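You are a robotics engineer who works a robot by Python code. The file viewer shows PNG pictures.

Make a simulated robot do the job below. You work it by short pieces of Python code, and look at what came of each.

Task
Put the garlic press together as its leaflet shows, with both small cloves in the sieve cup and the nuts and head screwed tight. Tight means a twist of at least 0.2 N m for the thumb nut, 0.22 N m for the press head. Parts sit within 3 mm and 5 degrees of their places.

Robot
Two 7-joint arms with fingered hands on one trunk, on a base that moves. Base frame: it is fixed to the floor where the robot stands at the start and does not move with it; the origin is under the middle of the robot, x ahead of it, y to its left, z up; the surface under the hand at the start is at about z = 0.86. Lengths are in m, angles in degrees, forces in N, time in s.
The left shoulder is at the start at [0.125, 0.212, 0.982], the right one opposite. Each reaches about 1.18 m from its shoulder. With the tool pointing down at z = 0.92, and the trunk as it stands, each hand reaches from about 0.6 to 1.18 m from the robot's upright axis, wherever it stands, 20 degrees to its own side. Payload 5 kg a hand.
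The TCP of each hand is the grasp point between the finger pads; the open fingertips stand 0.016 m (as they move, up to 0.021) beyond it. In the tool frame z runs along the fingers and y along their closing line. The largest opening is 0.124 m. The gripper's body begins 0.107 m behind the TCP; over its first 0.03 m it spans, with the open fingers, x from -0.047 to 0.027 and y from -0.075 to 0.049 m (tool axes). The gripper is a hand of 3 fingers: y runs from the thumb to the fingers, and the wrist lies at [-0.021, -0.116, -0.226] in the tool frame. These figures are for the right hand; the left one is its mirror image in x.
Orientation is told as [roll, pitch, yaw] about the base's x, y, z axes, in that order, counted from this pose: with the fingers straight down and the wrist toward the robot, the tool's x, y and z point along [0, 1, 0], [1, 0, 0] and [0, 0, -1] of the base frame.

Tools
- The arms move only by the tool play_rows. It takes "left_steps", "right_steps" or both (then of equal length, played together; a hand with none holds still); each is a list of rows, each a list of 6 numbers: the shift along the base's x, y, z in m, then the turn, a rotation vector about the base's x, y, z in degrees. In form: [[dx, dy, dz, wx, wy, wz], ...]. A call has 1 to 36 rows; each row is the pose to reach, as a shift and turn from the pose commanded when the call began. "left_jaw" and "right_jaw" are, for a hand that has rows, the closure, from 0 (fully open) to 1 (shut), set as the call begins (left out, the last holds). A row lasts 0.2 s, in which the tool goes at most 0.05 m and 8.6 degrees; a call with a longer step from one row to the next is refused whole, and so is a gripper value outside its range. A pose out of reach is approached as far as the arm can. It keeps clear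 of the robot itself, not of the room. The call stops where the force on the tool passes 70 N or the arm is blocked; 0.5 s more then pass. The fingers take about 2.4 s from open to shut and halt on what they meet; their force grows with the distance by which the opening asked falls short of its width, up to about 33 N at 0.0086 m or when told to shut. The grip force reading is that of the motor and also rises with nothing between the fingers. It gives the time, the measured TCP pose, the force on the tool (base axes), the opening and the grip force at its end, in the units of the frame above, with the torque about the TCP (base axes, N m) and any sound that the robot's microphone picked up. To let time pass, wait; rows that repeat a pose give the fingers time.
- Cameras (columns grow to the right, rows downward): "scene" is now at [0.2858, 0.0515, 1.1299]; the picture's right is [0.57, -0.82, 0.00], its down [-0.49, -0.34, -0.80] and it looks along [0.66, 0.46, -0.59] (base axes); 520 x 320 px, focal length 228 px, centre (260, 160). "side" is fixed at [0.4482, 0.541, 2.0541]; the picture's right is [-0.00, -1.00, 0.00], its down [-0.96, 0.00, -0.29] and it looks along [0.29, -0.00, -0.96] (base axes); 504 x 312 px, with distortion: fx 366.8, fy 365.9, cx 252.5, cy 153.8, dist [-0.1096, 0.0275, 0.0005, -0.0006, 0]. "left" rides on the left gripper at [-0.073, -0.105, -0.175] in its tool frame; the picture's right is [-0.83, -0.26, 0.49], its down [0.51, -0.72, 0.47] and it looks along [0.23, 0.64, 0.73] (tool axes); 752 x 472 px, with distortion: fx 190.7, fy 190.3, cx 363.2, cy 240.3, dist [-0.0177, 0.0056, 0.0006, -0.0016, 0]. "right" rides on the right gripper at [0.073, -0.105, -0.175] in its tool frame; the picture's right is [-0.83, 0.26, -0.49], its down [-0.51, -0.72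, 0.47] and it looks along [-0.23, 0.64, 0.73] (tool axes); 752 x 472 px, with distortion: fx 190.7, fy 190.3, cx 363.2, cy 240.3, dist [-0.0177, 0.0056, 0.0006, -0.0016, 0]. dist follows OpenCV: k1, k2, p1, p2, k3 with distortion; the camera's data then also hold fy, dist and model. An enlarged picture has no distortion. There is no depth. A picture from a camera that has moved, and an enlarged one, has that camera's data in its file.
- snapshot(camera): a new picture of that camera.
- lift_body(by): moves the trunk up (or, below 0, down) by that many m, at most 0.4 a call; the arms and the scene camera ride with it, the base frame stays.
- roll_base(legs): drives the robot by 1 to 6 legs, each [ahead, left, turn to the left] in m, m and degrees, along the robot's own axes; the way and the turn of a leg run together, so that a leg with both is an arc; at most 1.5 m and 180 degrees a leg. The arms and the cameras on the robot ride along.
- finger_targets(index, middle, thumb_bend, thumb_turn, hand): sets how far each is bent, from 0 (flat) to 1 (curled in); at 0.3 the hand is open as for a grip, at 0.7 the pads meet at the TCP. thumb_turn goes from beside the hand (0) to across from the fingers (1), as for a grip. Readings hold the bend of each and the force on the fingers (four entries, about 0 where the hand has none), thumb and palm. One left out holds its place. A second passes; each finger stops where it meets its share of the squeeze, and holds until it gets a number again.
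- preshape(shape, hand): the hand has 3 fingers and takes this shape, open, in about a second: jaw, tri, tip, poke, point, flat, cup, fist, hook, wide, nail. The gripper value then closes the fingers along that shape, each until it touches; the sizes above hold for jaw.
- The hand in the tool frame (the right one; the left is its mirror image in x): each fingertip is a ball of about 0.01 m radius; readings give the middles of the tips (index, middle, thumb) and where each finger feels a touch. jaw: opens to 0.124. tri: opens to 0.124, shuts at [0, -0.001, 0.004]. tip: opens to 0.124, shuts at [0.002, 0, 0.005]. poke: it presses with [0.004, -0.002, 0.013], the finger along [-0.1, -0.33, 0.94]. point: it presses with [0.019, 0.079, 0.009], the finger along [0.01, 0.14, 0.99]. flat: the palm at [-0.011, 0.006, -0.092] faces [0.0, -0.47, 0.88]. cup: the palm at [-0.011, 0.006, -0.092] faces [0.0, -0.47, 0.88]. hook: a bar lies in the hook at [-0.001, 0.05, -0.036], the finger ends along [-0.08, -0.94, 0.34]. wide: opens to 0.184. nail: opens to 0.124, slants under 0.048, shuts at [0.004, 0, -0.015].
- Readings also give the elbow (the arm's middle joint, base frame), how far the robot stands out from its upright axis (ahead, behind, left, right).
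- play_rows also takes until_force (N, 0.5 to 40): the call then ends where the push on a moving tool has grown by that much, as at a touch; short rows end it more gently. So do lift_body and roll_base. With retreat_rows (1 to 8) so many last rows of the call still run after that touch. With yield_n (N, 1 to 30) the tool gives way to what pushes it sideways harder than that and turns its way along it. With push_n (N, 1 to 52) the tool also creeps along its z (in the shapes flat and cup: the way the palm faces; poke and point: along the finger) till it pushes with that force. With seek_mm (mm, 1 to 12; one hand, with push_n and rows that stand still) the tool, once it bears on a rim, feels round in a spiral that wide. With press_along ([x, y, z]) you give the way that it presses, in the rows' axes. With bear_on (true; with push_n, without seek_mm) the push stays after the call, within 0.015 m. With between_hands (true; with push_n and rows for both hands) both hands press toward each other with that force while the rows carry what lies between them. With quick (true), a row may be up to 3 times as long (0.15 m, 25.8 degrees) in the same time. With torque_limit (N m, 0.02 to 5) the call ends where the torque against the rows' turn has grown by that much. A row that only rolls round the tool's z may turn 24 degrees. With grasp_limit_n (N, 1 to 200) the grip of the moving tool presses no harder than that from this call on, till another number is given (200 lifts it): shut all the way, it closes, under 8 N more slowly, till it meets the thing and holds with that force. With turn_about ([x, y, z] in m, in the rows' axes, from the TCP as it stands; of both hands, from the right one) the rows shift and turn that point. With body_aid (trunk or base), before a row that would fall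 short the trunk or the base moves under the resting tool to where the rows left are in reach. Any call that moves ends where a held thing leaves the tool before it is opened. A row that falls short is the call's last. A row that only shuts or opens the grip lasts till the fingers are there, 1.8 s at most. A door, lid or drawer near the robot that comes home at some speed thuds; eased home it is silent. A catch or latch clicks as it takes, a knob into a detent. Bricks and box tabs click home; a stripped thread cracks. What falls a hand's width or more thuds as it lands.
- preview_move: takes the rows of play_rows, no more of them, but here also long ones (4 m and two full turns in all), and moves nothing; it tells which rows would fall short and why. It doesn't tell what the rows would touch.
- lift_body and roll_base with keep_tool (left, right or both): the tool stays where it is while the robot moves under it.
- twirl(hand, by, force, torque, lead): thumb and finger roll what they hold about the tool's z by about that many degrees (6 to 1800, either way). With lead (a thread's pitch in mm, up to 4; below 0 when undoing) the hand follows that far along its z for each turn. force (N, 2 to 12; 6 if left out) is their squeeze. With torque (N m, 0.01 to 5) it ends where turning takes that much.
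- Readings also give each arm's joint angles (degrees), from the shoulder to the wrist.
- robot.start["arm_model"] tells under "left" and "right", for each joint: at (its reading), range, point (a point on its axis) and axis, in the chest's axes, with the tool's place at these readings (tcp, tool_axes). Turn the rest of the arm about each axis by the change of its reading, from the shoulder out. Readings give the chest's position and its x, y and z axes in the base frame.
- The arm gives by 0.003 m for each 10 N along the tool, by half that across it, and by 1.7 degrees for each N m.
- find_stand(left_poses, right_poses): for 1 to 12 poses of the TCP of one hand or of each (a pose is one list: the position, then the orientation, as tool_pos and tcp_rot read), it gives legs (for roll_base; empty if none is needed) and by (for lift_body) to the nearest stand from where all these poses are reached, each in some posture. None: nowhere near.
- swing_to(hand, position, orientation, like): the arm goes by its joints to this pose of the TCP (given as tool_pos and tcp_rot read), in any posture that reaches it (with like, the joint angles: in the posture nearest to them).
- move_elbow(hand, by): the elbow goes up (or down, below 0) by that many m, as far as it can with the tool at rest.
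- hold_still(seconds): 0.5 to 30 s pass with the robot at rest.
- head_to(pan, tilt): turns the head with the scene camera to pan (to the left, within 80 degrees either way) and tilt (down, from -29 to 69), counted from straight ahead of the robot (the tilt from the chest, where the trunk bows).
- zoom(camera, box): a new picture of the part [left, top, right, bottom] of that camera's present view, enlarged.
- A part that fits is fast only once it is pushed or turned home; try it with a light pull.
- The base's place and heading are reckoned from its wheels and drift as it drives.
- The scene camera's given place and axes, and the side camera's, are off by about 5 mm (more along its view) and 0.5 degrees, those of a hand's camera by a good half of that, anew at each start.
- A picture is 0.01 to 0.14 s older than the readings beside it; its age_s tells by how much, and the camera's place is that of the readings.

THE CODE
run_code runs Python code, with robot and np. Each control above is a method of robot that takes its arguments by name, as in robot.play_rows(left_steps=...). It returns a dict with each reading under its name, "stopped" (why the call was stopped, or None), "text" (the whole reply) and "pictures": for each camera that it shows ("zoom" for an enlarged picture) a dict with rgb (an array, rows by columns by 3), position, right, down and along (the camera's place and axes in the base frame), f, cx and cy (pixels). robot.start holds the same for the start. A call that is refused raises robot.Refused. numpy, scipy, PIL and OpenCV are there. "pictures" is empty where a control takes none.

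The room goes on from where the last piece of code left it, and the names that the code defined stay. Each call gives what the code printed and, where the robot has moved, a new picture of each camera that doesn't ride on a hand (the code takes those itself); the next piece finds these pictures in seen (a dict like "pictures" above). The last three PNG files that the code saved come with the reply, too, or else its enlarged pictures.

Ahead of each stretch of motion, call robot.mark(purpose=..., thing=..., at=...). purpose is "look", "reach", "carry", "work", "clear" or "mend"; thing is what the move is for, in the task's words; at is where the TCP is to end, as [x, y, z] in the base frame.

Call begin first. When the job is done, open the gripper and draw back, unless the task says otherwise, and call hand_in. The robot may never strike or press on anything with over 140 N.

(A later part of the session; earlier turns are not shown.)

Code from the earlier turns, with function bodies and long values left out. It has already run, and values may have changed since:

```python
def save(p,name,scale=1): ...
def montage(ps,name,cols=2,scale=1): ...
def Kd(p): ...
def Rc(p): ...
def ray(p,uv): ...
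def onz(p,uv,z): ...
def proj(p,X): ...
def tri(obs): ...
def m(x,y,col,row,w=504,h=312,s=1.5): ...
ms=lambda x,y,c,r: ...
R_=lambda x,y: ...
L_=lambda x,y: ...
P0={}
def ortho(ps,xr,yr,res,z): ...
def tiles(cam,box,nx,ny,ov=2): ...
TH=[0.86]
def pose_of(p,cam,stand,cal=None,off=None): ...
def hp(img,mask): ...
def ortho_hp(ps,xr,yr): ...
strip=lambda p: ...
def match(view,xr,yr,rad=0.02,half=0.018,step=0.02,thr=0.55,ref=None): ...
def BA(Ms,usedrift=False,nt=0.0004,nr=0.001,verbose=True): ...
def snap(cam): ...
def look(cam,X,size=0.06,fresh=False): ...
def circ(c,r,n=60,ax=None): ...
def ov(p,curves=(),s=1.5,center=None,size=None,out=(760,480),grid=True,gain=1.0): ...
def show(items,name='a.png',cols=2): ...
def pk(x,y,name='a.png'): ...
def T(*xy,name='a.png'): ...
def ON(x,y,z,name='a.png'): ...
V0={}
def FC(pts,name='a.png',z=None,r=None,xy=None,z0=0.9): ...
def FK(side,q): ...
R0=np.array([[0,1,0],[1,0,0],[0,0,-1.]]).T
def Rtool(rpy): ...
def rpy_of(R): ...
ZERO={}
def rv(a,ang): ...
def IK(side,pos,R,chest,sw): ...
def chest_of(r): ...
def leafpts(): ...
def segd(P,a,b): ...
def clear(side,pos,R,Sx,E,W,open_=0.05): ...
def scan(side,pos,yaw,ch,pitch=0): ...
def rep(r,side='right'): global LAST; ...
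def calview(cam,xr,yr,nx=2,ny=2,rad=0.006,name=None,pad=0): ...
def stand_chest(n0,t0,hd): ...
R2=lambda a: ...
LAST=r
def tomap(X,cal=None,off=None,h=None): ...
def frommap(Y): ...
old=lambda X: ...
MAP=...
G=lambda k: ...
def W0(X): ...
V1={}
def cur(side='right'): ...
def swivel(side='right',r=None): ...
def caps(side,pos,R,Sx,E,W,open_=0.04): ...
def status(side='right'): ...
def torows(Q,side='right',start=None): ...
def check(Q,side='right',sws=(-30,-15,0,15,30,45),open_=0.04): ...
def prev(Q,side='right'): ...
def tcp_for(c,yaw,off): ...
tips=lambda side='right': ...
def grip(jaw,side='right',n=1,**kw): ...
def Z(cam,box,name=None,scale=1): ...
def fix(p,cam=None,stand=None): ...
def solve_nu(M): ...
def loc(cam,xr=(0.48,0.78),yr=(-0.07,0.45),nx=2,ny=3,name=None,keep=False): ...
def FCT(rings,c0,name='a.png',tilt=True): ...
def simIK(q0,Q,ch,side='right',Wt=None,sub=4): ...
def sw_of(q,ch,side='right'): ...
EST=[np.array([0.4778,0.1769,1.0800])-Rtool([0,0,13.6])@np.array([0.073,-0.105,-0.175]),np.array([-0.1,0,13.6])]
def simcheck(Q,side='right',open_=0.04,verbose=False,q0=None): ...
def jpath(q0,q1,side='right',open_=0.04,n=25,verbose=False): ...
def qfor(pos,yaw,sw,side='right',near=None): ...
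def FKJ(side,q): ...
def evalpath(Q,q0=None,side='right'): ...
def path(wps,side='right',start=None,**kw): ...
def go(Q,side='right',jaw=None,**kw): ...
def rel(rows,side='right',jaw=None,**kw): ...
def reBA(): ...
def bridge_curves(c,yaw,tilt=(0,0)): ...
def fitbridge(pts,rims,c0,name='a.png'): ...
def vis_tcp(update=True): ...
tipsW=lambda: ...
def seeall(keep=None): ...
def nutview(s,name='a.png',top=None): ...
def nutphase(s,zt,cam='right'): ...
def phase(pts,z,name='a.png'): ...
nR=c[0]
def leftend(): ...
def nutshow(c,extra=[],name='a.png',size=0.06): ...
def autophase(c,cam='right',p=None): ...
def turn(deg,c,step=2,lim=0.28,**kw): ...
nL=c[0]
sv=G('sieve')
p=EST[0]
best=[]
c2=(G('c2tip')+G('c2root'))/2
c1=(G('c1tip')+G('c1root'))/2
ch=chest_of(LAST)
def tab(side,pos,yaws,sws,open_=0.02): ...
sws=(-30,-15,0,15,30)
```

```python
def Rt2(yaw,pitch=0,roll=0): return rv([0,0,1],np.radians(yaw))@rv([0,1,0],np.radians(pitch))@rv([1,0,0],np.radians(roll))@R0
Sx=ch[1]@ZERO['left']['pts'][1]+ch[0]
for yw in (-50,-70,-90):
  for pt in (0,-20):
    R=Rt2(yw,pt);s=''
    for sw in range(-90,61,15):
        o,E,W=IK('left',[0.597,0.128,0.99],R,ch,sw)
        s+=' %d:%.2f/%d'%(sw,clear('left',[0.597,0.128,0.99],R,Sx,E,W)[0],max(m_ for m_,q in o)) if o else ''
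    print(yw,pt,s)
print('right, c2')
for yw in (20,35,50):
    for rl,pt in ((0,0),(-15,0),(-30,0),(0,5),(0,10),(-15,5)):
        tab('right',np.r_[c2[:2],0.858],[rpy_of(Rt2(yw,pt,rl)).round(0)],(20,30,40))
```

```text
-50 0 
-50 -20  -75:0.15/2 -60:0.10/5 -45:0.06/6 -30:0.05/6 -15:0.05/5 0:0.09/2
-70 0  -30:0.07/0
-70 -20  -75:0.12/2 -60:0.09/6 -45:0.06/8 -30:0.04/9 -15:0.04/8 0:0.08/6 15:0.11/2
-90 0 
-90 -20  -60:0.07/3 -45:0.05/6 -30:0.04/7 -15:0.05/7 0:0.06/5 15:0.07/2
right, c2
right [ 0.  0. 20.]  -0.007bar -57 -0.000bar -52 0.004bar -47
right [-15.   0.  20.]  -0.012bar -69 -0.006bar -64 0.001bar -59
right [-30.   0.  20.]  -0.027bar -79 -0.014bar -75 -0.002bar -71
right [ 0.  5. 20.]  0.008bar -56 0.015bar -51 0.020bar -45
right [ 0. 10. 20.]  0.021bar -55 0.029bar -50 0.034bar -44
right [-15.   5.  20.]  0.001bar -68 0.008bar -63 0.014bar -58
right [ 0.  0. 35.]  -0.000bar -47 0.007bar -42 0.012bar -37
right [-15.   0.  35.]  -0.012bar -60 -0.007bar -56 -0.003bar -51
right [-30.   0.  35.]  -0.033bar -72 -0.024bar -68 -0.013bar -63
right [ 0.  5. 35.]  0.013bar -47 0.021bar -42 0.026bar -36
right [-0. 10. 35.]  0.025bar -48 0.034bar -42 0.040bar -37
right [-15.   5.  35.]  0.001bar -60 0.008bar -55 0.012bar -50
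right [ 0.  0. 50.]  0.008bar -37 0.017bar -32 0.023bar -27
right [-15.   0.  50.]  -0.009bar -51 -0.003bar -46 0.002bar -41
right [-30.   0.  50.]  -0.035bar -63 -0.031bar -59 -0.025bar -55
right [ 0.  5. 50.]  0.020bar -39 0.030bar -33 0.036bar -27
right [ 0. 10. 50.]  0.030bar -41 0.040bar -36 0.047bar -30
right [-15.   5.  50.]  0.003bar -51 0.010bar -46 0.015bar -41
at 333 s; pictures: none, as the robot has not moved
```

```python
yawS=108;hov=tcp_for(np.r_[sv[:2],TH[0]+0.075],yawS,[0,-0.001,0])
Q=path([(p+[0.003,0,0.05],EST[1]+[0,0,2]),([0.70,0.22,1.04],22),([0.875,0.40,1.08],82),(hov+[0.015,-0.06,0.11],yawS-4),(hov,yawS)]);simcheck(Q)
robot.mark(purpose='reach',thing='sieve cup',at=[float(sv[0]),float(sv[1]),0.894])
go(Q,jaw=0.46)
loc('right',(0.68,0.98),(0.5,1.0),name='svhover',keep=True);vis_tcp()
for c in ['left','side']:snap(c)
simcheck(path([(np.r_[sv[:2],0.894],yawS)]),open_=0.03)
X=sv+[0,0,0.01];cm=(c1+c2)/2+[0.003,0,0.004]
V1['cl2']=look('right',cm,0.05)
show([ov(look(c,X,0.12),[circ(sv,0.0255,36)]+[[t] for t in tipsW()],center=X,size=0.12,out=(520,480),gain=1.3) for c in ['right','side']]+[ov(V1['cl2'],center=cm,size=0.08,out=(520,480),gain=1.3)],'a.png',3)
```

```text
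rows 25 sw [8, 7, 5, 5, 5, 5, 5, 5, 6, 6, 7, 8, 8, 9, 9, 9, 10, 10, 10, 10, 10, 11, 11, 11, 11] 
  min clear 0.044 wall_fore row 23 margins [ 61.  24.  22.   3.  41.  61. 109.] min|q6| 44.0 max step [ 3.  6.  6.  5.  8.  3. 11.] end [  92.   33. -104.   77.  123.  -49.  -63.]
stopped None | time 338.8 | tool_pos [0.8504, 0.7375, 0.9371] | tcp_rot [-0.2, 0.2, 106.7] | contact_force [0.2, -0.5, -0.4] | moment [0.01, 0.02, 0.03] | grip_width 0.0655 | grasp_force 0.0 | joint angles [91.9, 33.0, -104.0, 76.9, 121.6, -47.8, -61.5] | elbow [0.6853, 0.2767, 1.3054] | chest position [0.1306, 0.5623, 1.3726]
   >> ["right joints allow a turn about the tool's z of: [30.0, -120.0]"]
   swivel 11 clearance 0.046 wall_fore tips [[0.0122, 0.0428, 0.0047], [-0.0124, 0.0431, 0.0036], [0.0007, -0.0439, 0.0022]] ff [0.0, 0.1, 0.0, 0.0, 0.1, 0.1]
   reading - est mm [ 2.7 -0.1  1.8]
svhover right 114 mean shift mm [-0.54  0.12]
   nu [-0.28 -0.54  0.15] [0.094 0.015 0.063] rms 0.08
   vision tcp [0.8498 0.7371 0.9363] minus est mm [ 2.1 -0.5  1. ] minus reading [-0.6 -0.4 -0.8] rpy [ -0.22   0.09 106.72]
rows 3 sw [11, 11, 11] 
  min clear 0.030 leaf_barrel row 3 margins [ 79.  55.  43.  68.  42.  67. 106.] min|q6| 47.0 max step [2. 1. 0. 2. 0. 0. 2.] end [  88.   32. -104.   74.  122.  -47.  -66.]
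at 339 s; pictures: scene, side, a.png
```

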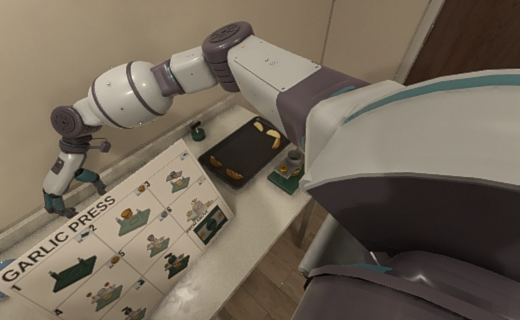

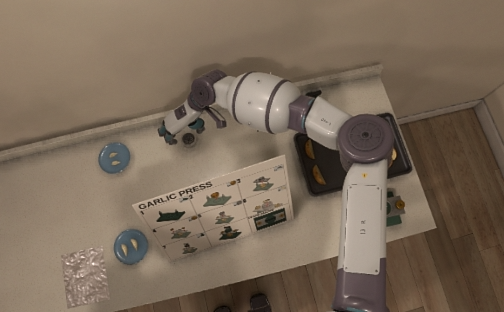

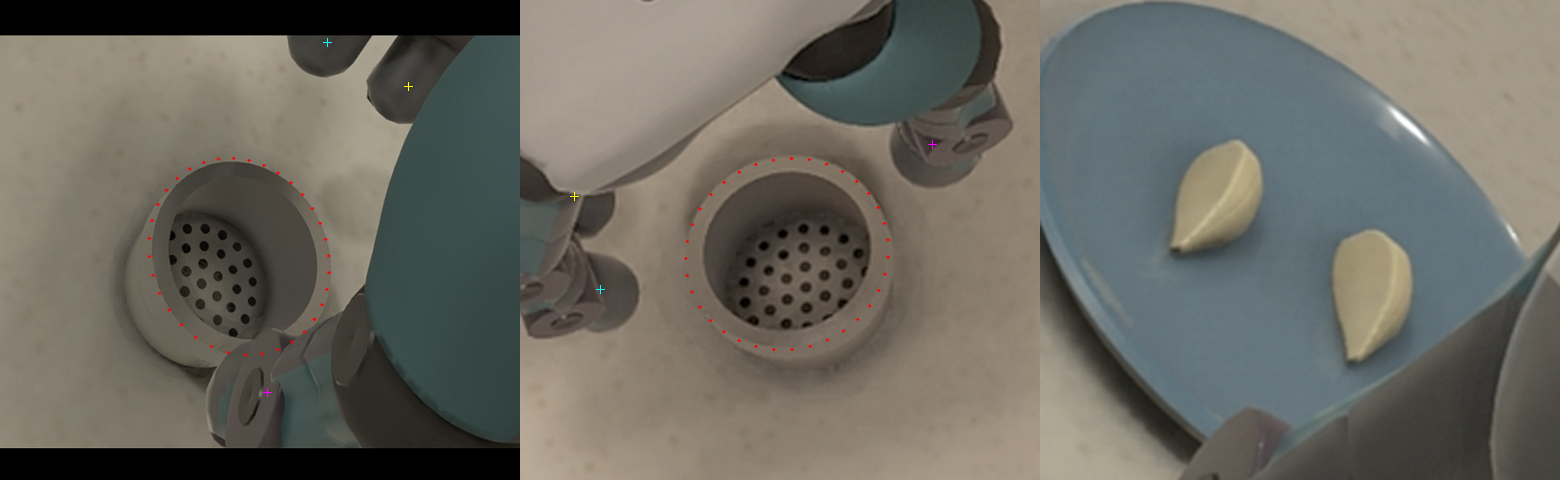

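```python
g=tcp_for(np.r_[sv[:2]+[0.0003,0],TH[0]+0.0325],yawS,[0,-0.0008,0])
go(path([(g,yawS)],v=0.016))
r=grip(1.0,grasp_limit_n=12);print(r.get('right_touch'))
loc('right',(0.68,0.98),(0.5,1.0),name='svgrasp',keep=True);vis_tcp();snap('side')
loc('scene',(0.48,1.1),(-0.07,0.6),2,2)
bt=np.r_[(nL[:2]+nR[:2])/2,0.968];print(bt)
show([ov(look(c,sv,0.09),[circ(sv,0.0255,36)],center=sv,size=0.09,out=(520,480),gain=1.3) for c in ['right','side']]+[ov(look('scene',bt,0.08),[circ(bt,0.0228,36)],center=bt,size=0.08,out=(520,480),gain=1.4)],'a.png',3)
```

```text
stopped None | time 340.2 | tool_pos [0.8464, 0.7371, 0.8931] | tcp_rot [0.4, -0.2, 108.2] | contact_force [1.0, -0.7, 0.2] | moment [0.01, 0.0, -0.04] | grip_width 0.0655 | grasp_force 0.0 | joint angles [88.0, 31.6, -102.9, 73.3, 122.2, -47.9, -66.1] | elbow [0.6789, 0.288, 1.2783] | chest position [0.1308, 0.5629, 1.3723]
   >> ["right joints allow a turn about the tool's z of: [30.0, -120.0]"]
   swivel 10 clearance 0.028 leaf_barrel tips [[0.0122, 0.0428, 0.0047], [-0.0124, 0.0431, 0.0036], [0.0007, -0.0439, 0.0022]] ff [0.0, 0.0, 0.0, 0.0, 0.0, 0.0]
   reading - est mm [-1.7 -0.3  0.3]
stopped None | time 341.7 | tool_pos [0.8466, 0.7366, 0.8931] | tcp_rot [0.4, -0.2, 108.2] | contact_force [-0.4, -0.9, 0.4] | moment [0.03, 0.02, -0.01] | grip_width 0.0449 | grasp_force 11.8 | joint angles [88.1, 31.6, -102.9, 73.4, 122.2, -47.9, -66.1] | elbow [0.6789, 0.288, 1.2783] | chest position [0.1308, 0.5627, 1.3723]
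   >> ["right joints allow a turn about the tool's z of: [30.0, -120.0]"]
   swivel 10 clearance 0.028 leaf_barrel tips [[0.0118, 0.0307, 0.0049], [-0.0128, 0.032, 0.004], [0.0006, -0.0321, 0.0035]] ff [2.1, 1.7, 0.0, 0.1, 4.2, 0.0]
[[0.0093, 0.0227, 0.0052], [-0.0099, 0.0239, 0.0039], [0.0012, -0.0252, 0.0039]]
svgrasp right 111 mean shift mm [0.48 1.51]
   nu [0.32 1.1  0.22] [ 0.05  -0.044 -0.023] rms 0.08
   vision tcp [0.8478 0.7375 0.8933] minus est mm [-0.2  0.1  0.5] minus reading [1.2 0.9 0.2] rpy [  0.3   -0.3  108.19]
None scene 152 mean shift mm [0.48 0.31]
   nu [ 0.38 -0.06 -0.08] [ 0.016 -0.008  0.016] rms 0.06
[0.5974 0.1275 0.968 ]
at 342 s; pictures: scene, side, a.png
```

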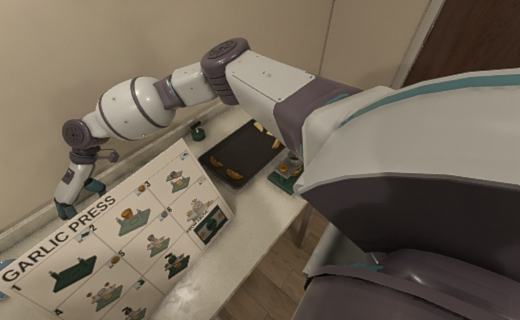

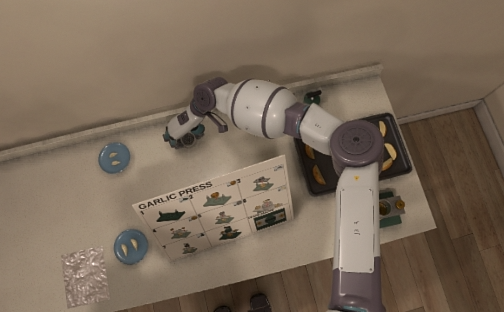

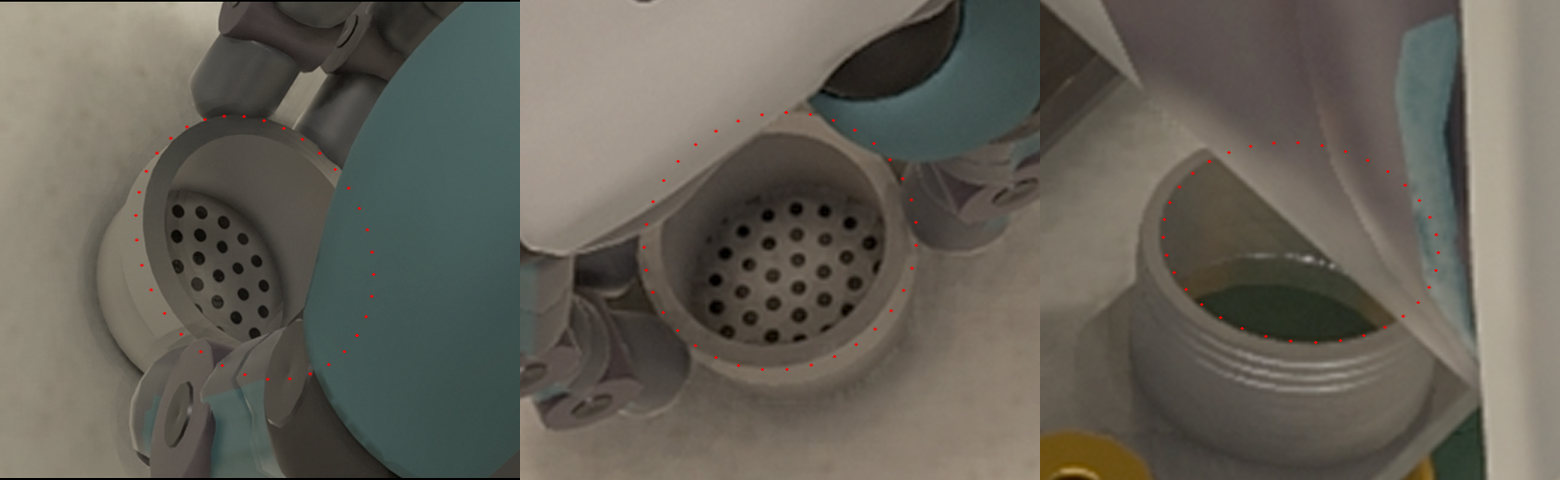

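```python
p=EST[0];sv_t=Rtool(EST[1]).T@(sv+[0.0007,0.0005,0]-p);print(sv_t)
yawQ=25;hov=tcp_for(bt+[0,0,0.0325+0.008],yawQ,sv_t)
Q=path([(p+[0.002,0,0.07],yawS),([0.87,0.62,1.05],103),([0.875,0.40,1.09],88),([0.72,0.18,1.08],42),(hov+[0.008,0.002,0.035],yawQ+1),(hov,yawQ)]);simcheck(Q,open_=0.03)
robot.mark(purpose='carry',thing='sieve cup',at=[float(a) for a in hov-[0,0,0.0305]])
go(np.r_[Q,Q[-1:]])
seeall('svplace');vis_tcp()
X=EST[0]+Rtool(EST[1])@sv_t;Xc=X-[0,0,0.022]
show([ov(look(c,Xc,0.1),[circ(X,0.0205,24),circ(bt,0.026,24)],center=Xc,size=0.1,out=(520,480),gain=1.4) for c in ['right','scene','side']],'a.png',3)
```

```text
[-0.0007 -0.0006  0.0003]
rows 24 sw [10, 10, 10, 10, 10, 9, 9, 9, 9, 8, 8, 7, 7, 6, 5, 4, 3, 2, 2, 2, 3, 5, 7, 8] 
  min clear 0.034 leaf_barrel row 1 margins [ 63.  21.  35.  11.  41.  57. 106.] min|q6| 40.0 max step [3. 6. 4. 5. 5. 3. 8.] end [ 103.  126. -112.  132.   74.  -40.    2.]
stopped None | time 347.1 | tool_pos [0.5962, 0.1287, 1.0065] | tcp_rot [0.0, 0.2, 25.2] | contact_force [0.0, 0.1, -1.4] | moment [0.01, 0.01, 0.03] | grip_width 0.0415 | grasp_force 12.3 | joint angles [103.6, 126.3, -112.3, 132.1, 74.5, -40.7, 1.3] | elbow [0.1023, -0.0978, 1.3375] | chest position [0.1316, 0.5633, 1.3722]
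   >> ["right joints allow a turn about the tool's z of: [140.0, -190.0]"]
   swivel 7 clearance 0.247 leaf_fing tips [[0.012, 0.0296, 0.0046], [-0.0126, 0.0313, 0.006], [0.0006, -0.0321, 0.0035]] ff [5.6, 5.6, 0.0, 0.0, 10.8, 0.0]
   reading - est mm [-1.4  0.2 -2.3]
svplace right 97 mean shift mm [-0.21  0.22]
   nu [ 0.32  0.6  -0.69] [-0.027  0.037  0.031] rms 0.07
None scene 175 mean shift mm [0.51 0.23]
   nu [ 0.52 -0.14  0.02] [0.017 0.001 0.014] rms 0.07
   vision tcp [0.5963 0.1291 1.0079] minus est mm [-1.3  0.7 -1. ] minus reading [0.1 0.4 1.4] rpy [ 0.06  0.2  25.18]
at 347 s; pictures: scene, side, a.png
```

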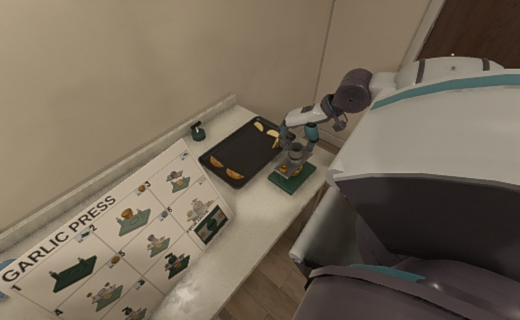

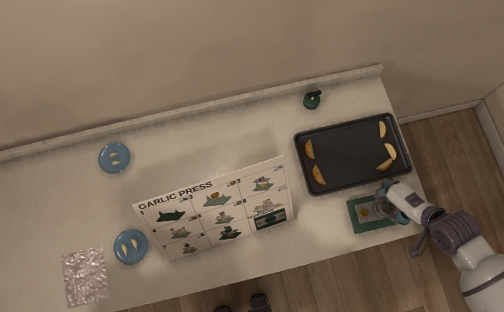

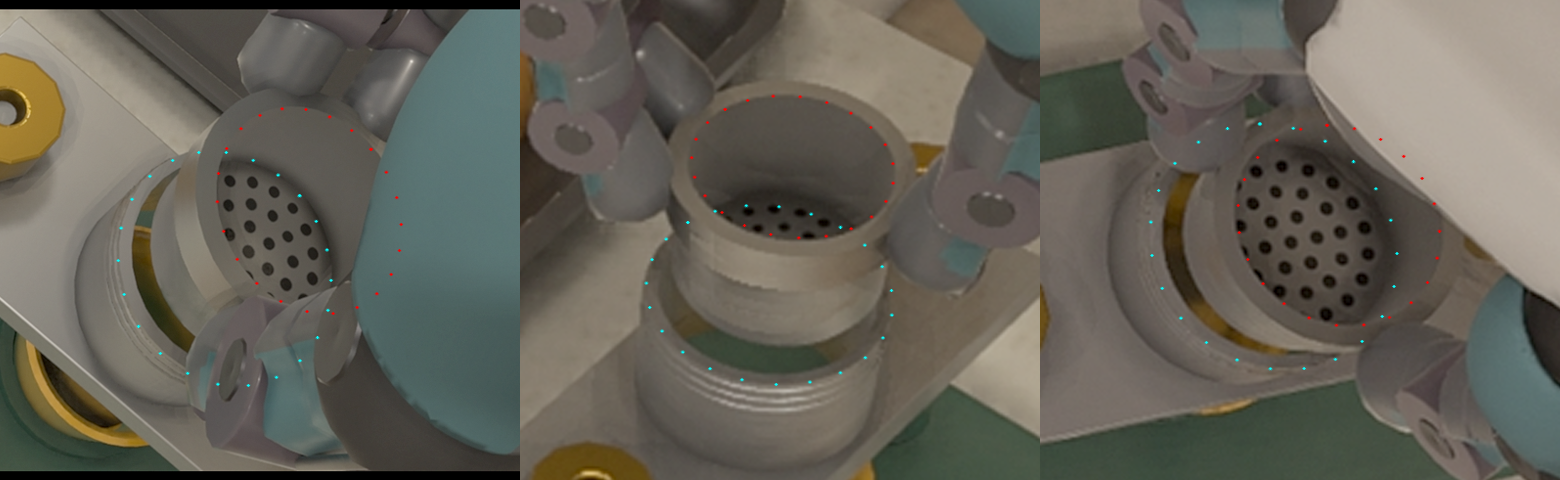

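```python
topin=[(217,170),(226,140),(262,113),(300,109),(345,126),(222,222),(245,268),(692,160),(720,115),(790,96),(860,116),(894,170),(870,222),(805,239),(735,221),(1233,205),(1247,155),(1240,258),(1275,304),(1335,326)]
bot=[(151,235),(158,280),(185,320),(163,190),(680,280),(720,325),(785,345),(840,334),(874,305),(1184,240),(1200,290),(1245,333),(1290,349),(1197,190)]
x=FCT([(topin,0,None),(bot,-0.0312,None)],X)
bi=[(132,240),(138,290),(165,337),(150,190),(660,300),(690,345),(740,369),(790,373),(840,358),(868,325),(1162,235),(1175,290),(1215,333),(1260,353),(1175,185)]
xb=FCT([(bi,0,None)],bt,tilt=False);xb2=FC(bi,z=0.968);print(xb2,bt)
ax=np.array([x[3],x[4],1]);print('barrel - cup foot',(xb[:3]-(x[:3]-0.0325*ax))*1000,'barrel - cup top',(xb[:3]-x[:3])*1000)
```

```text
centre [0.5959 0.1285 1.0076] lean x,y deg [0.69 0.9 ] radii [0.0207 0.0208] rms 0.56
centre [0.5973 0.1284 0.9682] lean x,y deg [-0. -0.] radii [0.0227] rms 0.18
(array([0.5973, 0.1284, 0.968 , 0.0226]), 0.18) [0.5974 0.1275 0.968 ]
barrel - cup foot [ 1.7456  0.4261 -6.9252] barrel - cup top [  1.3524  -0.0854 -39.4252]
at 347 s; pictures: none, as the robot has not moved
```

```python
bt=xb[:3].copy();dx,dy=0.0016,0.0003;z0=EST[0][2]
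rel([[dx*0.7,dy,-0.002]]+[[dx,dy,z] for z in (-0.005,-0.008,-0.011,-0.015,-0.019,-0.023,-0.026,-0.028,-0.0295,-0.031,-0.0325)],until_force=3)
seeall();vis_tcp();print('down',(z0-EST[0][2])*1000)
st=bt+[0,0,0.010]
show([ov(look(c,bt,0.09),[circ(st,0.0206,24)],center=bt,size=0.09,out=(520,480),gain=1.4) for c in ['right','scene','side']],'a.png',3)
```

```text
stopped stopped in row 5 (right hand): the force on the tool changed by as much as was asked; the commanded pose now lies on the row's line, as far along as the tool got | time 348.6 | tool_pos [0.5977, 0.1283, 0.9989] | tcp_rot [0.0, 0.2, 25.2] | contact_force [-0.8, 0.5, 0.3] | moment [-0.02, -0.01, 0.02] | grip_width 0.0415 | grasp_force 11.5 | joint angles [104.2, 125.8, -113.9, 131.3, 73.5, -40.2, 1.5] | elbow [0.1063, -0.0989, 1.3347] | chest position [0.1318, 0.5611, 1.3727]
   >> ["right joints allow a turn about the tool's z of: [140.0, -190.0]", "stopped in row 5 (right hand): the force on the tool changed by as much as was asked; the commanded pose now lies on the row's line, as far along as the tool got"]
   swivel 7 clearance 0.246 leaf_fing tips [[0.012, 0.0296, 0.0046], [-0.0129, 0.0308, 0.0038], [0.0006, -0.0321, 0.0035]] ff [5.6, 5.7, 0.0, 0.1, 11.1, 0.0]
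   moved mm [ 1.5 -0.4 -7.6]
None right 95 mean shift mm [-0.57 -0.83]
   nu [-0.11 -0.04 -0.54] [-0.086  0.035  0.019] rms 0.06
None scene 178 mean shift mm [0.41 0.22]
   nu [ 0.48 -0.13  0.12] [0.019 0.008 0.011] rms 0.07
   vision tcp [0.5986 0.1282 0.9996] minus est mm [ 0.9 -0.1  0.7] minus reading [ 0.9 -0.1  0.7] rpy [ 0.06  0.27 25.19]
down 8.264815481624609
at 349 s; pictures: scene, side, a.png
```

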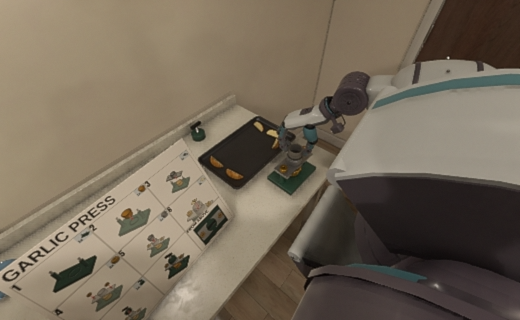

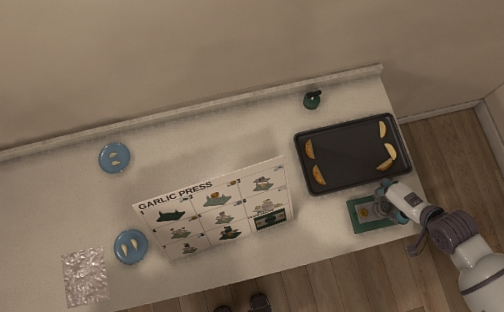

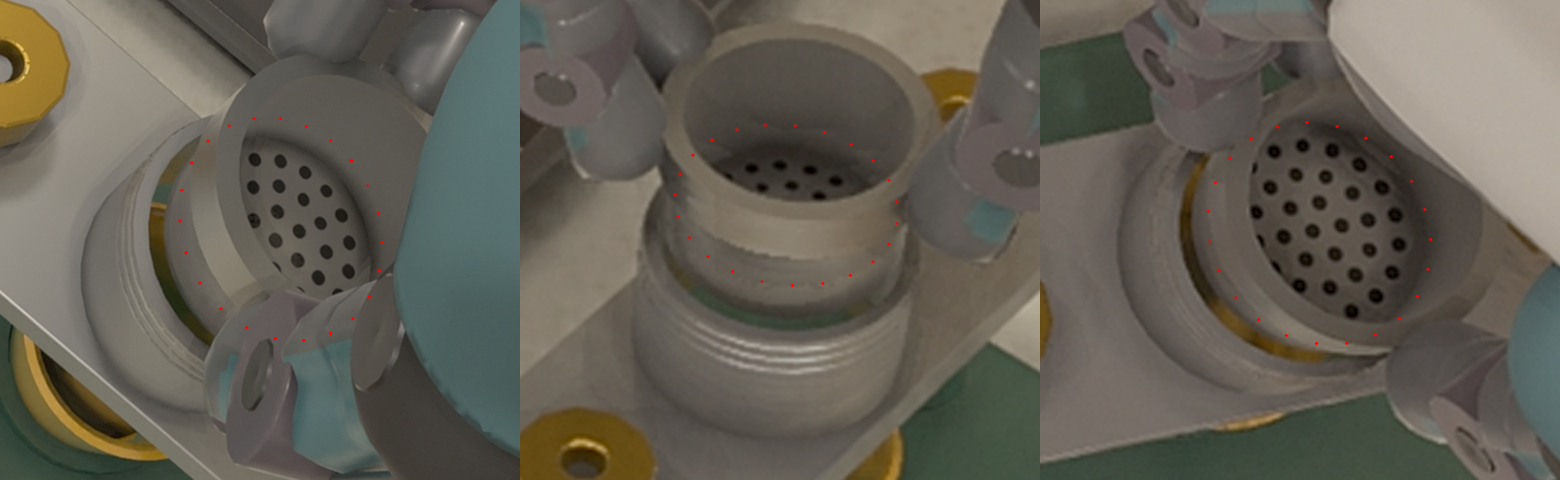

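```python
topin=[(240,140),(250,105),(290,77),(335,76),(380,96),(247,195),(272,250),(686,115),(715,63),(795,40),(875,65),(914,125),(885,182),(815,204),(735,182),(1250,195),(1262,140),(1262,255),(1300,303),(1360,324)]
bot=[(165,215),(172,265),(203,318),(180,168),(675,245),(715,295),(785,318),(845,306),(885,272),(1195,230),(1210,285),(1255,330),(1305,349),(1207,175)]
x=FCT([(topin,0,None),(bot,-0.0312,None)],bt+[0,0,0.031])
ax=np.array([x[3],x[4],1]);print('barrel - cup foot',(bt-(x[:3]-0.0325*ax))*1000,'barrel - cup top',(bt-x[:3])*1000)
```

```text
centre [0.5979 0.1282 0.9998] lean x,y deg [0.65 0.69] radii [0.0205 0.0203] rms 0.55
barrel - cup foot [-0.2162  0.6386  0.8758] barrel - cup top [ -0.5855   0.2464 -31.6242]
at 349 s; pictures: none, as the robot has not moved
```

```python
dx,dy=-0.0005,0.0009;z0=EST[0][2]
rel([[dx,dy,z] for z in (0,-0.0015,-0.004,-0.007,-0.011,-0.015,-0.018,-0.020,-0.0215,-0.023,-0.0245)],until_force=4)
seeall();vis_tcp();print('down',(z0-EST[0][2])*1000)
show([ov(look(c,bt,0.09),[circ(st,0.0206,24)],center=bt,size=0.09,out=(520,480),gain=1.4) for c in ['right','scene','side']],'a.png',3)
```

```text
stopped stopped in row 11 (right hand): the force on the tool changed by as much as was asked; the commanded pose now lies on the row's line, as far along as the tool got | time 351.3 | tool_pos [0.5975, 0.1285, 0.9787] | tcp_rot [0.0, 0.2, 25.2] | contact_force [0.1, -0.6, 0.2] | moment [0.02, -0.03, -0.04] | grip_width 0.0416 | grasp_force 12.4 | joint angles [103.8, 124.9, -116.8, 130.5, 71.0, -37.4, 2.6] | elbow [0.1134, -0.1006, 1.3363] | chest position [0.1319, 0.561, 1.3727]
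   >> ["right joints allow a turn about the tool's z of: [140.0, -200.0]", "stopped in row 11 (right hand): the force on the tool changed by as much as was asked; the commanded pose now lies on the row's line, as far along as the tool got"]
   swivel 9 clearance 0.243 leaf_fing tips [[0.0125, 0.0286, 0.0054], [-0.0129, 0.0308, 0.0038], [0.0006, -0.0321, 0.0035]] ff [4.8, 5.8, 0.1, 0.0, 10.9, 0.0]
   moved mm [ -0.2   0.2 -20.2]
None right 95 mean shift mm [-0.2  -0.43]
   nu [-0.21 -0.66 -0.15] [ 0.052  0.007 -0.043] rms 0.06
None scene 176 mean shift mm [0.46 0.31]
   nu [ 0.38 -0.08 -0.05] [ 0.02  -0.007  0.013] rms 0.06
   vision tcp [0.5981 0.1291 0.9793] minus est mm [0.6 0.6 0.6] minus reading [0.6 0.6 0.6] rpy [ 0.07  0.17 25.19]
down 20.344159723846623
at 351 s; pictures: scene, side, a.png
```

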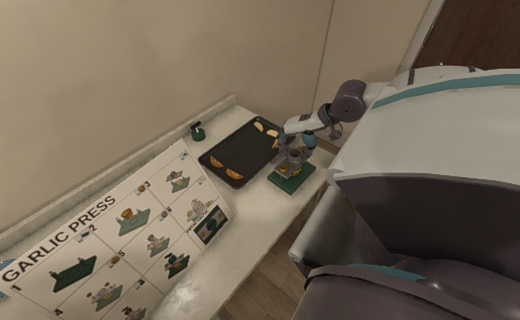

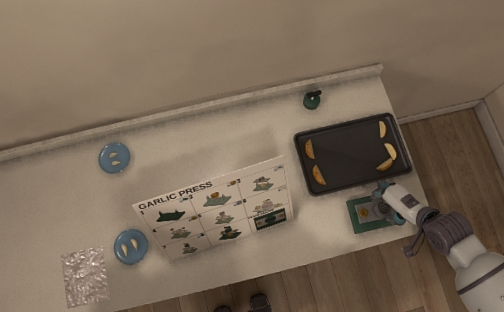

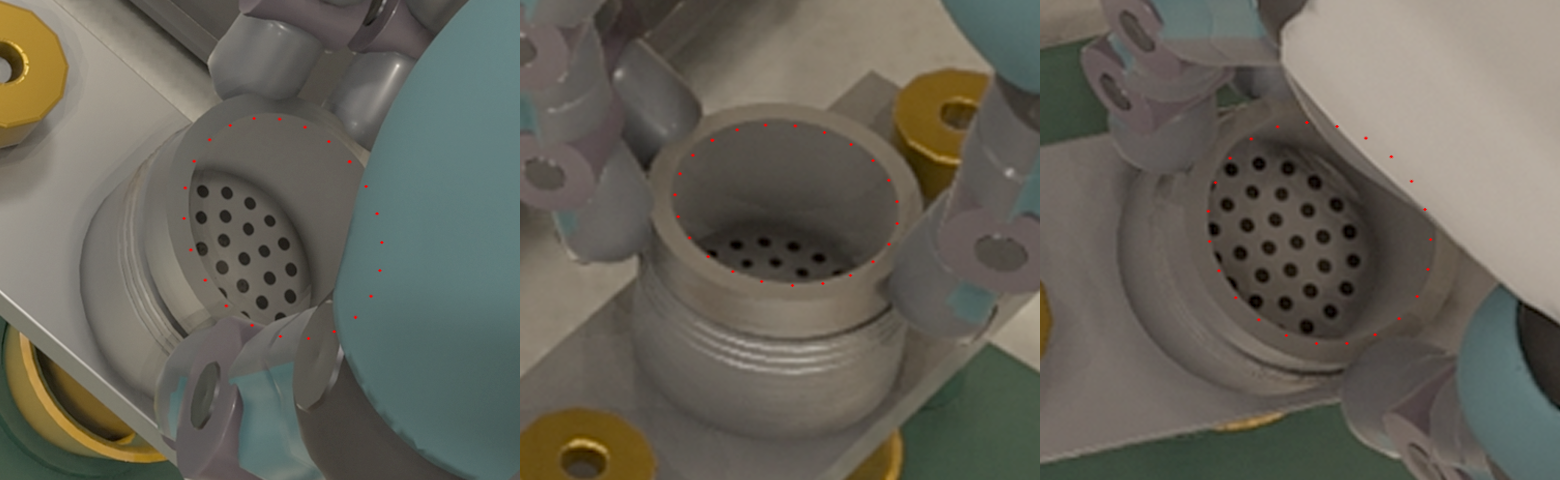

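```python
robot.mark(purpose='clear',thing='sieve cup',at=[float(a) for a in EST[0]+[0,0,0.05]])
grip(0.47)
seeall();vis_tcp()
show([ov(look(c,bt,0.09),[circ(st,0.0206,24)],center=bt,size=0.09,out=(520,480),gain=1.4) for c in ['right','scene','side']],'a.png',3)
p=EST[0]
oriC=rpy_of(Rt2(35,10));print(oriC)
hovC=np.r_[c1[:2],0.95]
for name,mid in dict(round=[([0.72,0.18,1.06],32),([0.87,0.40,1.13],65),([0.85,0.72,1.17],60)],round2=[([0.72,0.18,1.06],45),([0.87,0.40,1.13],85),([0.85,0.72,1.15],75)],over=[([0.70,0.22,1.14],28),([0.80,0.50,1.22],35),([0.81,0.85,1.19],35)]).items():
    Q=path([(p+[0.002,0,0.04],EST[1])]+mid+[(np.r_[c1[:2],1.08],oriC)]);print(name);qs=simcheck(Q)
print('back')
for sw in (25,32):
  q0=qfor(hovC,oriC,sw,near=[100,20,-120,90,60,-40,20]);print(sw,q0.round(0))
  for name,mid in dict(round=[([0.85,0.72,1.17],60),([0.87,0.40,1.13],65),([0.72,0.18,1.08],32)],round2=[([0.85,0.72,1.15],75),([0.87,0.40,1.13],90),([0.72,0.16,1.08],65)],over=[([0.81,0.85,1.19],35),([0.80,0.50,1.22],35),([0.70,0.22,1.14],28)]).items():
    Q=path([(np.r_[c1[:2],1.08],oriC)]+mid+[(np.r_[bt[:2],1.0],35)],start=(hovC,oriC));e=evalpath(Q,q0=q0);print(name,{k:np.round(v,2).tolist() for k,v in e.items()})
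```

```text
stopped None | time 352.8 | tool_pos [0.5975, 0.1286, 0.9785] | tcp_rot [0.0, 0.2, 25.2] | contact_force [0.1, 0.3, 1.2] | moment [0.0, -0.03, -0.02] | grip_width 0.0654 | grasp_force 0.1 | joint angles [103.8, 124.8, -116.8, 130.5, 71.0, -37.5, 2.7] | elbow [0.1144, -0.101, 1.3353] | chest position [0.1319, 0.561, 1.3727]
   >> ["right joints allow a turn about the tool's z of: [140.0, -200.0]"]
   swivel 9 clearance 0.238 leaf_fing tips [[0.0123, 0.0417, 0.0049], [-0.0115, 0.0436, 0.0043], [0.0003, -0.0449, 0.0046]] ff [0.0, 0.1, 0.0, 0.0, 0.1, 0.0]
None right 94 mean shift mm [-0.26 -0.44]
   nu [-0.29 -0.64 -0.19] [ 0.049  0.004 -0.046] rms 0.06
None scene 175 mean shift mm [0.46 0.28]
   nu [ 0.37 -0.17  0.06] [ 0.024 -0.003  0.016] rms 0.06
   vision tcp [0.5981 0.1293 0.979 ] minus est mm [-0.   0.1 -0.2] minus reading [0.6 0.7 0.5] rpy [ 0.05  0.23 25.2 ]
[-0. 10. 35.]
round
rows 29 sw [9, 7, 5, 4, 4, 3, 3, 3, 3, 4, 4, 5, 5, 5, 6, 7, 8, 9, 10, 11, 12, 13, 15, 16, 17, 18, 19, 19, 19] 
  min clear 0.040 wall_fing row 29 margins [ 57.  21.  31.  12.  58.  56. 114.] min|q6| 38.0 max step [1. 5. 4. 5. 5. 3. 6.] end [ 107.    4. -108.   73.   80.  -59.   58.]
round2
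rows 29 sw [9, 7, 5, 4, 4, 3, 3, 3, 4, 5, 5, 6, 6, 7, 7, 8, 9, 10, 12, 14, 16, 18, 21, 24, 27, 29, 31, 31, 32] 
  min clear 0.040 wall_fing row 29 margins [ 53.  21.  28.  12.  43.  56. 113.] min|q6| 38.0 max step [ 1.  6.  4.  5.  6.  3. 11.] end [ 114.    1. -119.   73.   89.  -52.   59.]
over
rows 29 sw [9, 7, 4, 2, 0, -2, -3, -3, -4, -4, -3, -3, -2, -2, -1, 0, 1, 2, 3, 3, 4, 5, 5, 5, 5, 5, 5, 5, 5] 
  min clear 0.040 wall_fing row 29 margins [ 60.  21.  31.  11.  84.  46. 110.] min|q6| 38.0 max step [2. 5. 5. 6. 3. 4. 4.] end [ 99.   6. -96.  73.  69. -68.  55.]
back
25 [ 102.    1. -118.   68.   77.  -49.   62.]
round {'sw': 2.25, 'cl': 0.04, 'mg': 14.91, 'q6': 43.56, 'st': 6.95, 'n': 32, 'q': [111.09, 127.01, -116.31, 129.09, 83.78, -45.5, -16.63]}
round2 {'sw': 14.39, 'cl': 0.04, 'mg': 14.91, 'q6': 34.23, 'st': 11.47, 'n': 32, 'q': [94.03, 122.97, -108.31, 129.09, 87.13, -34.23, -15.24]}
over {'sw': -15.91, 'cl': 0.04, 'mg': 12.05, 'q6': 49.67, 'st': 6.81, 'n': 31, 'q': [132.03, 134.95, -123.21, 129.09, 78.99, -62.23, -19.75]}
32 [ 105.   -1. -124.   68.   82.  -45.   63.]
round {'sw': -3.09, 'cl': 0.04, 'mg': 14.91, 'q6': 39.48, 'st': 7.16, 'n': 32, 'q': [117.77, 129.16, -118.93, 129.09, 82.37, -50.44, -17.44]}
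round2 {'sw': 10.51, 'cl': 0.04, 'mg': 14.91, 'q6': 37.84, 'st': 11.88, 'n': 32, 'q': [99.78, 124.1, -111.18, 129.09, 86.01, -37.84, -15.6]}
over {'sw': -25.82, 'cl': 0.04, 'mg': 7.21, 'q6': 45.64, 'st': 7.7, 'n': 31, 'q': [141.73, 139.79, -124.89, 129.09, 76.23, -71.24, -21.9]}
at 353 s; pictures: scene, side, a.png
```

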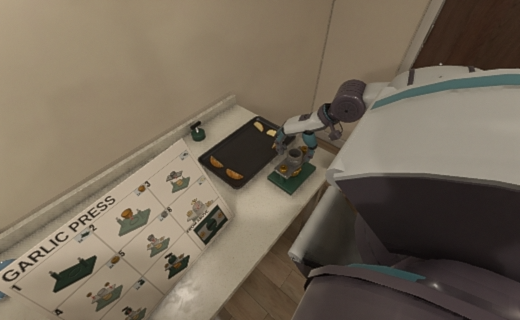

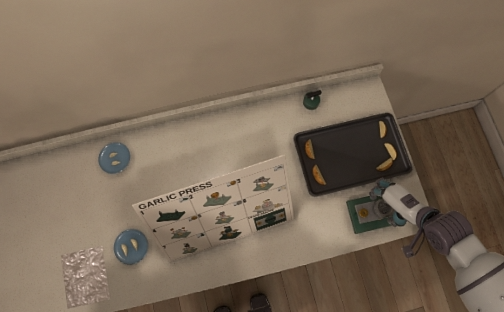

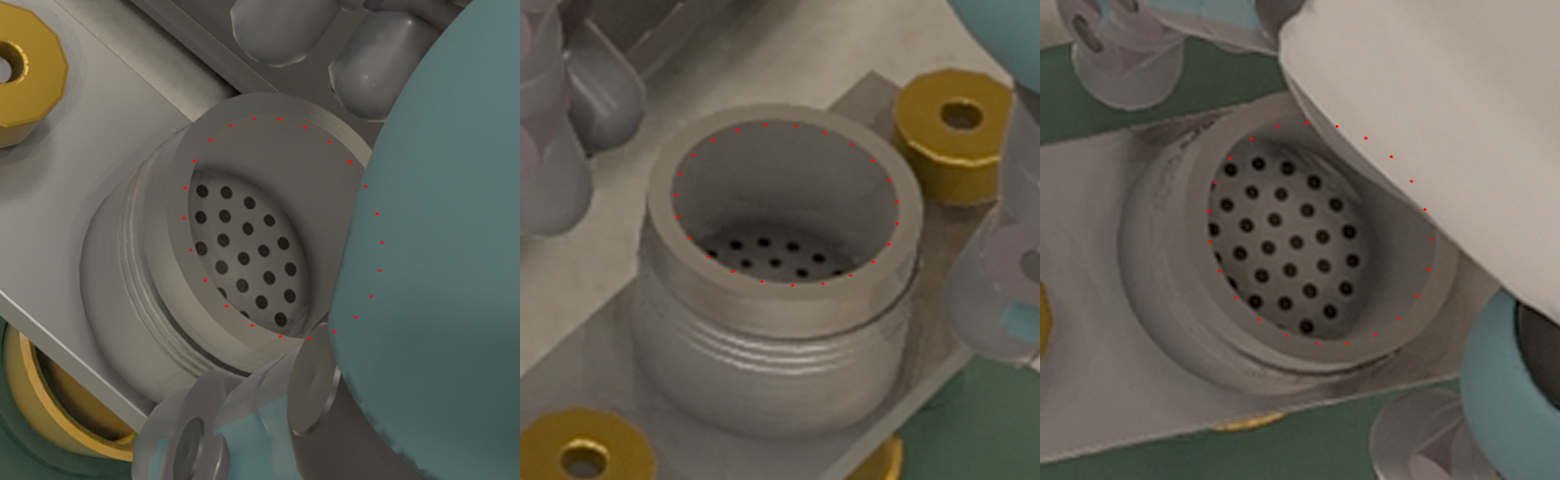

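```python
show([ov(look(c,bt,0.07),center=bt+[0,0,0.004],size=0.065,out=(760,600),gain=1.5) for c in ['right','scene']],'a.png',2)
```

```text
at 353 s; pictures: a.png
```

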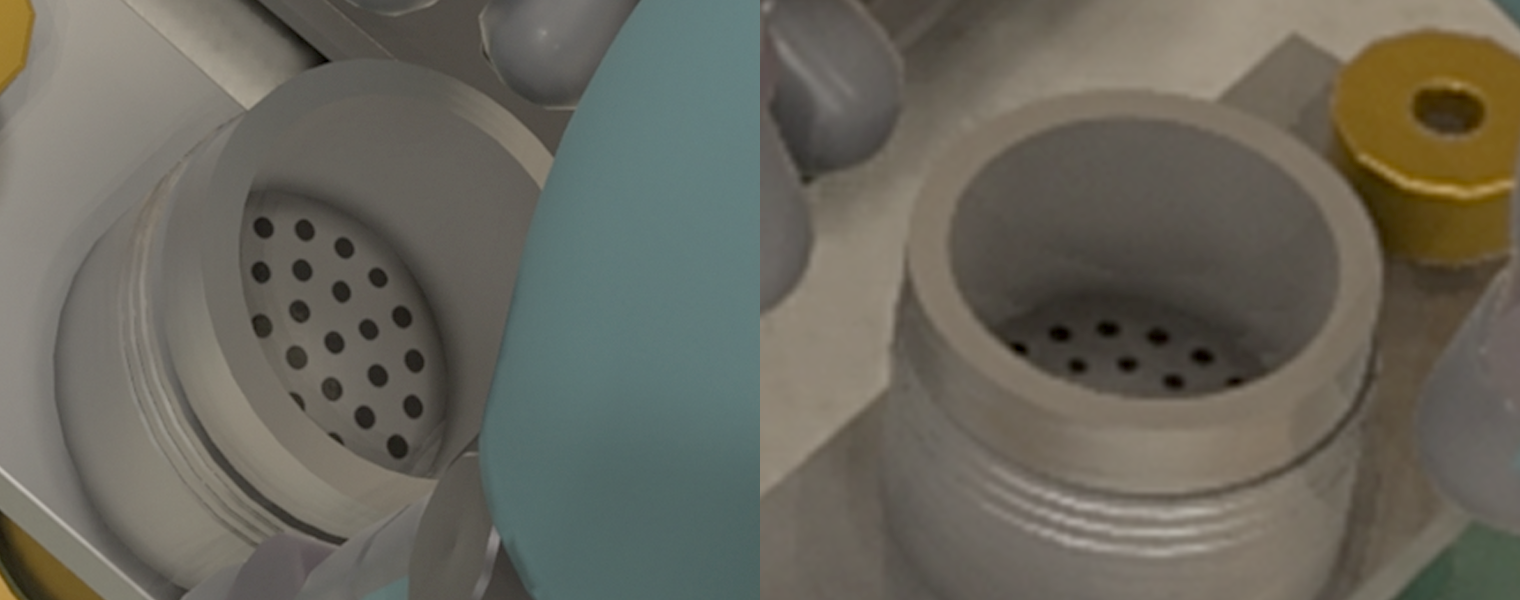

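```python
tin=[(240,240),(252,175),(290,118),(350,96),(420,106),(490,143),(535,182),(252,325),(295,410),(355,460),(415,477),(948,240),(975,175),(1040,133),(1130,117),(1230,137),(1310,192),(1341,270),(1315,345),(1245,390),(1165,401),(1070,384),(990,330)]
x=FCT([(tin,0,None)],st);print((x[:3]-bt)*1000)
st=x[:3].copy();MAP['st']=tomap(st);MAP['bt']=tomap(bt)
```

```text
centre [0.5979 0.1281 0.9785] lean x,y deg [-0.17 -0.19] radii [0.021] rms 0.32
[ 0.6251 -0.3317 10.2706]
at 353 s; pictures: none, as the robot has not moved
```

```python
robot.mark(purpose='reach',thing='small clove',at=[float(c1[0]),float(c1[1]),0.86])
go(path([(p+[0.004,0,0.055],EST[1])],v=0.03))
r=robot.preshape(shape='nail',hand='right');rep(r);status()
hd=G('head')
show([ov(q,center=hd+[0.03,0,0.03],size=0.2,out=(760,480),gain=1.3) for q in (V0['head'][0],V0['head'][1],V0['head'][2],P0['right'][3])],'a.png',2)
cm=(c1+c2)/2+[0.003,0,0.004]
show([ov(q,center=cm,size=0.06,out=(520,480),gain=1.2) for q in V1['cl']+[V1['cl2']]],'b.png',3)
```

```text
stopped None | time 354.1 | tool_pos [0.6027, 0.1281, 1.0343] | tcp_rot [-0.1, 0.2, 25.2] | contact_force [-0.1, -0.4, 0.2] | moment [-0.04, -0.03, -0.03] | grip_width 0.0654 | grasp_force 0.1 | joint angles [102.5, 125.9, -108.0, 132.4, 77.3, -43.1, 1.2] | elbow [0.1029, -0.0994, 1.3483] | chest position [0.1321, 0.5611, 1.3728]
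   >> ["right joints allow a turn about the tool's z of: [140.0, -190.0]"]
   swivel 6 clearance 0.248 leaf_fing tips [[0.0123, 0.0417, 0.0049], [-0.0115, 0.0436, 0.0043], [0.0003, -0.0449, 0.0046]] ff [0.1, 0.0, 0.0, 0.0, 0.0, 0.0]
   reading - est mm [ 0.6 -1.2  0.3]
stopped None | time 355.0 | tool_pos [0.6026, 0.1281, 1.034] | tcp_rot [0.0, 0.2, 25.2] | contact_force [0.6, -0.3, 0.4] | moment [-0.03, 0.01, -0.02] | grip_width 0.1154 | grasp_force 0.0 | joint angles [102.5, 125.9, -108.1, 132.4, 77.3, -43.0, 1.3] | elbow [0.1029, -0.0994, 1.3483] | chest position [0.1318, 0.561, 1.3728]
   swivel 6 clearance 0.237 leaf_fing tips [[0.0001, 0.0702, 0.0027], [-0.0128, -0.0043, -0.0541], [0.0006, -0.0712, 0.0024]] ff [0.0, 0.0, 0.1, 0.0, 0.0, 0.0]
at 355 s; pictures: scene, side, a.png, b.png
```

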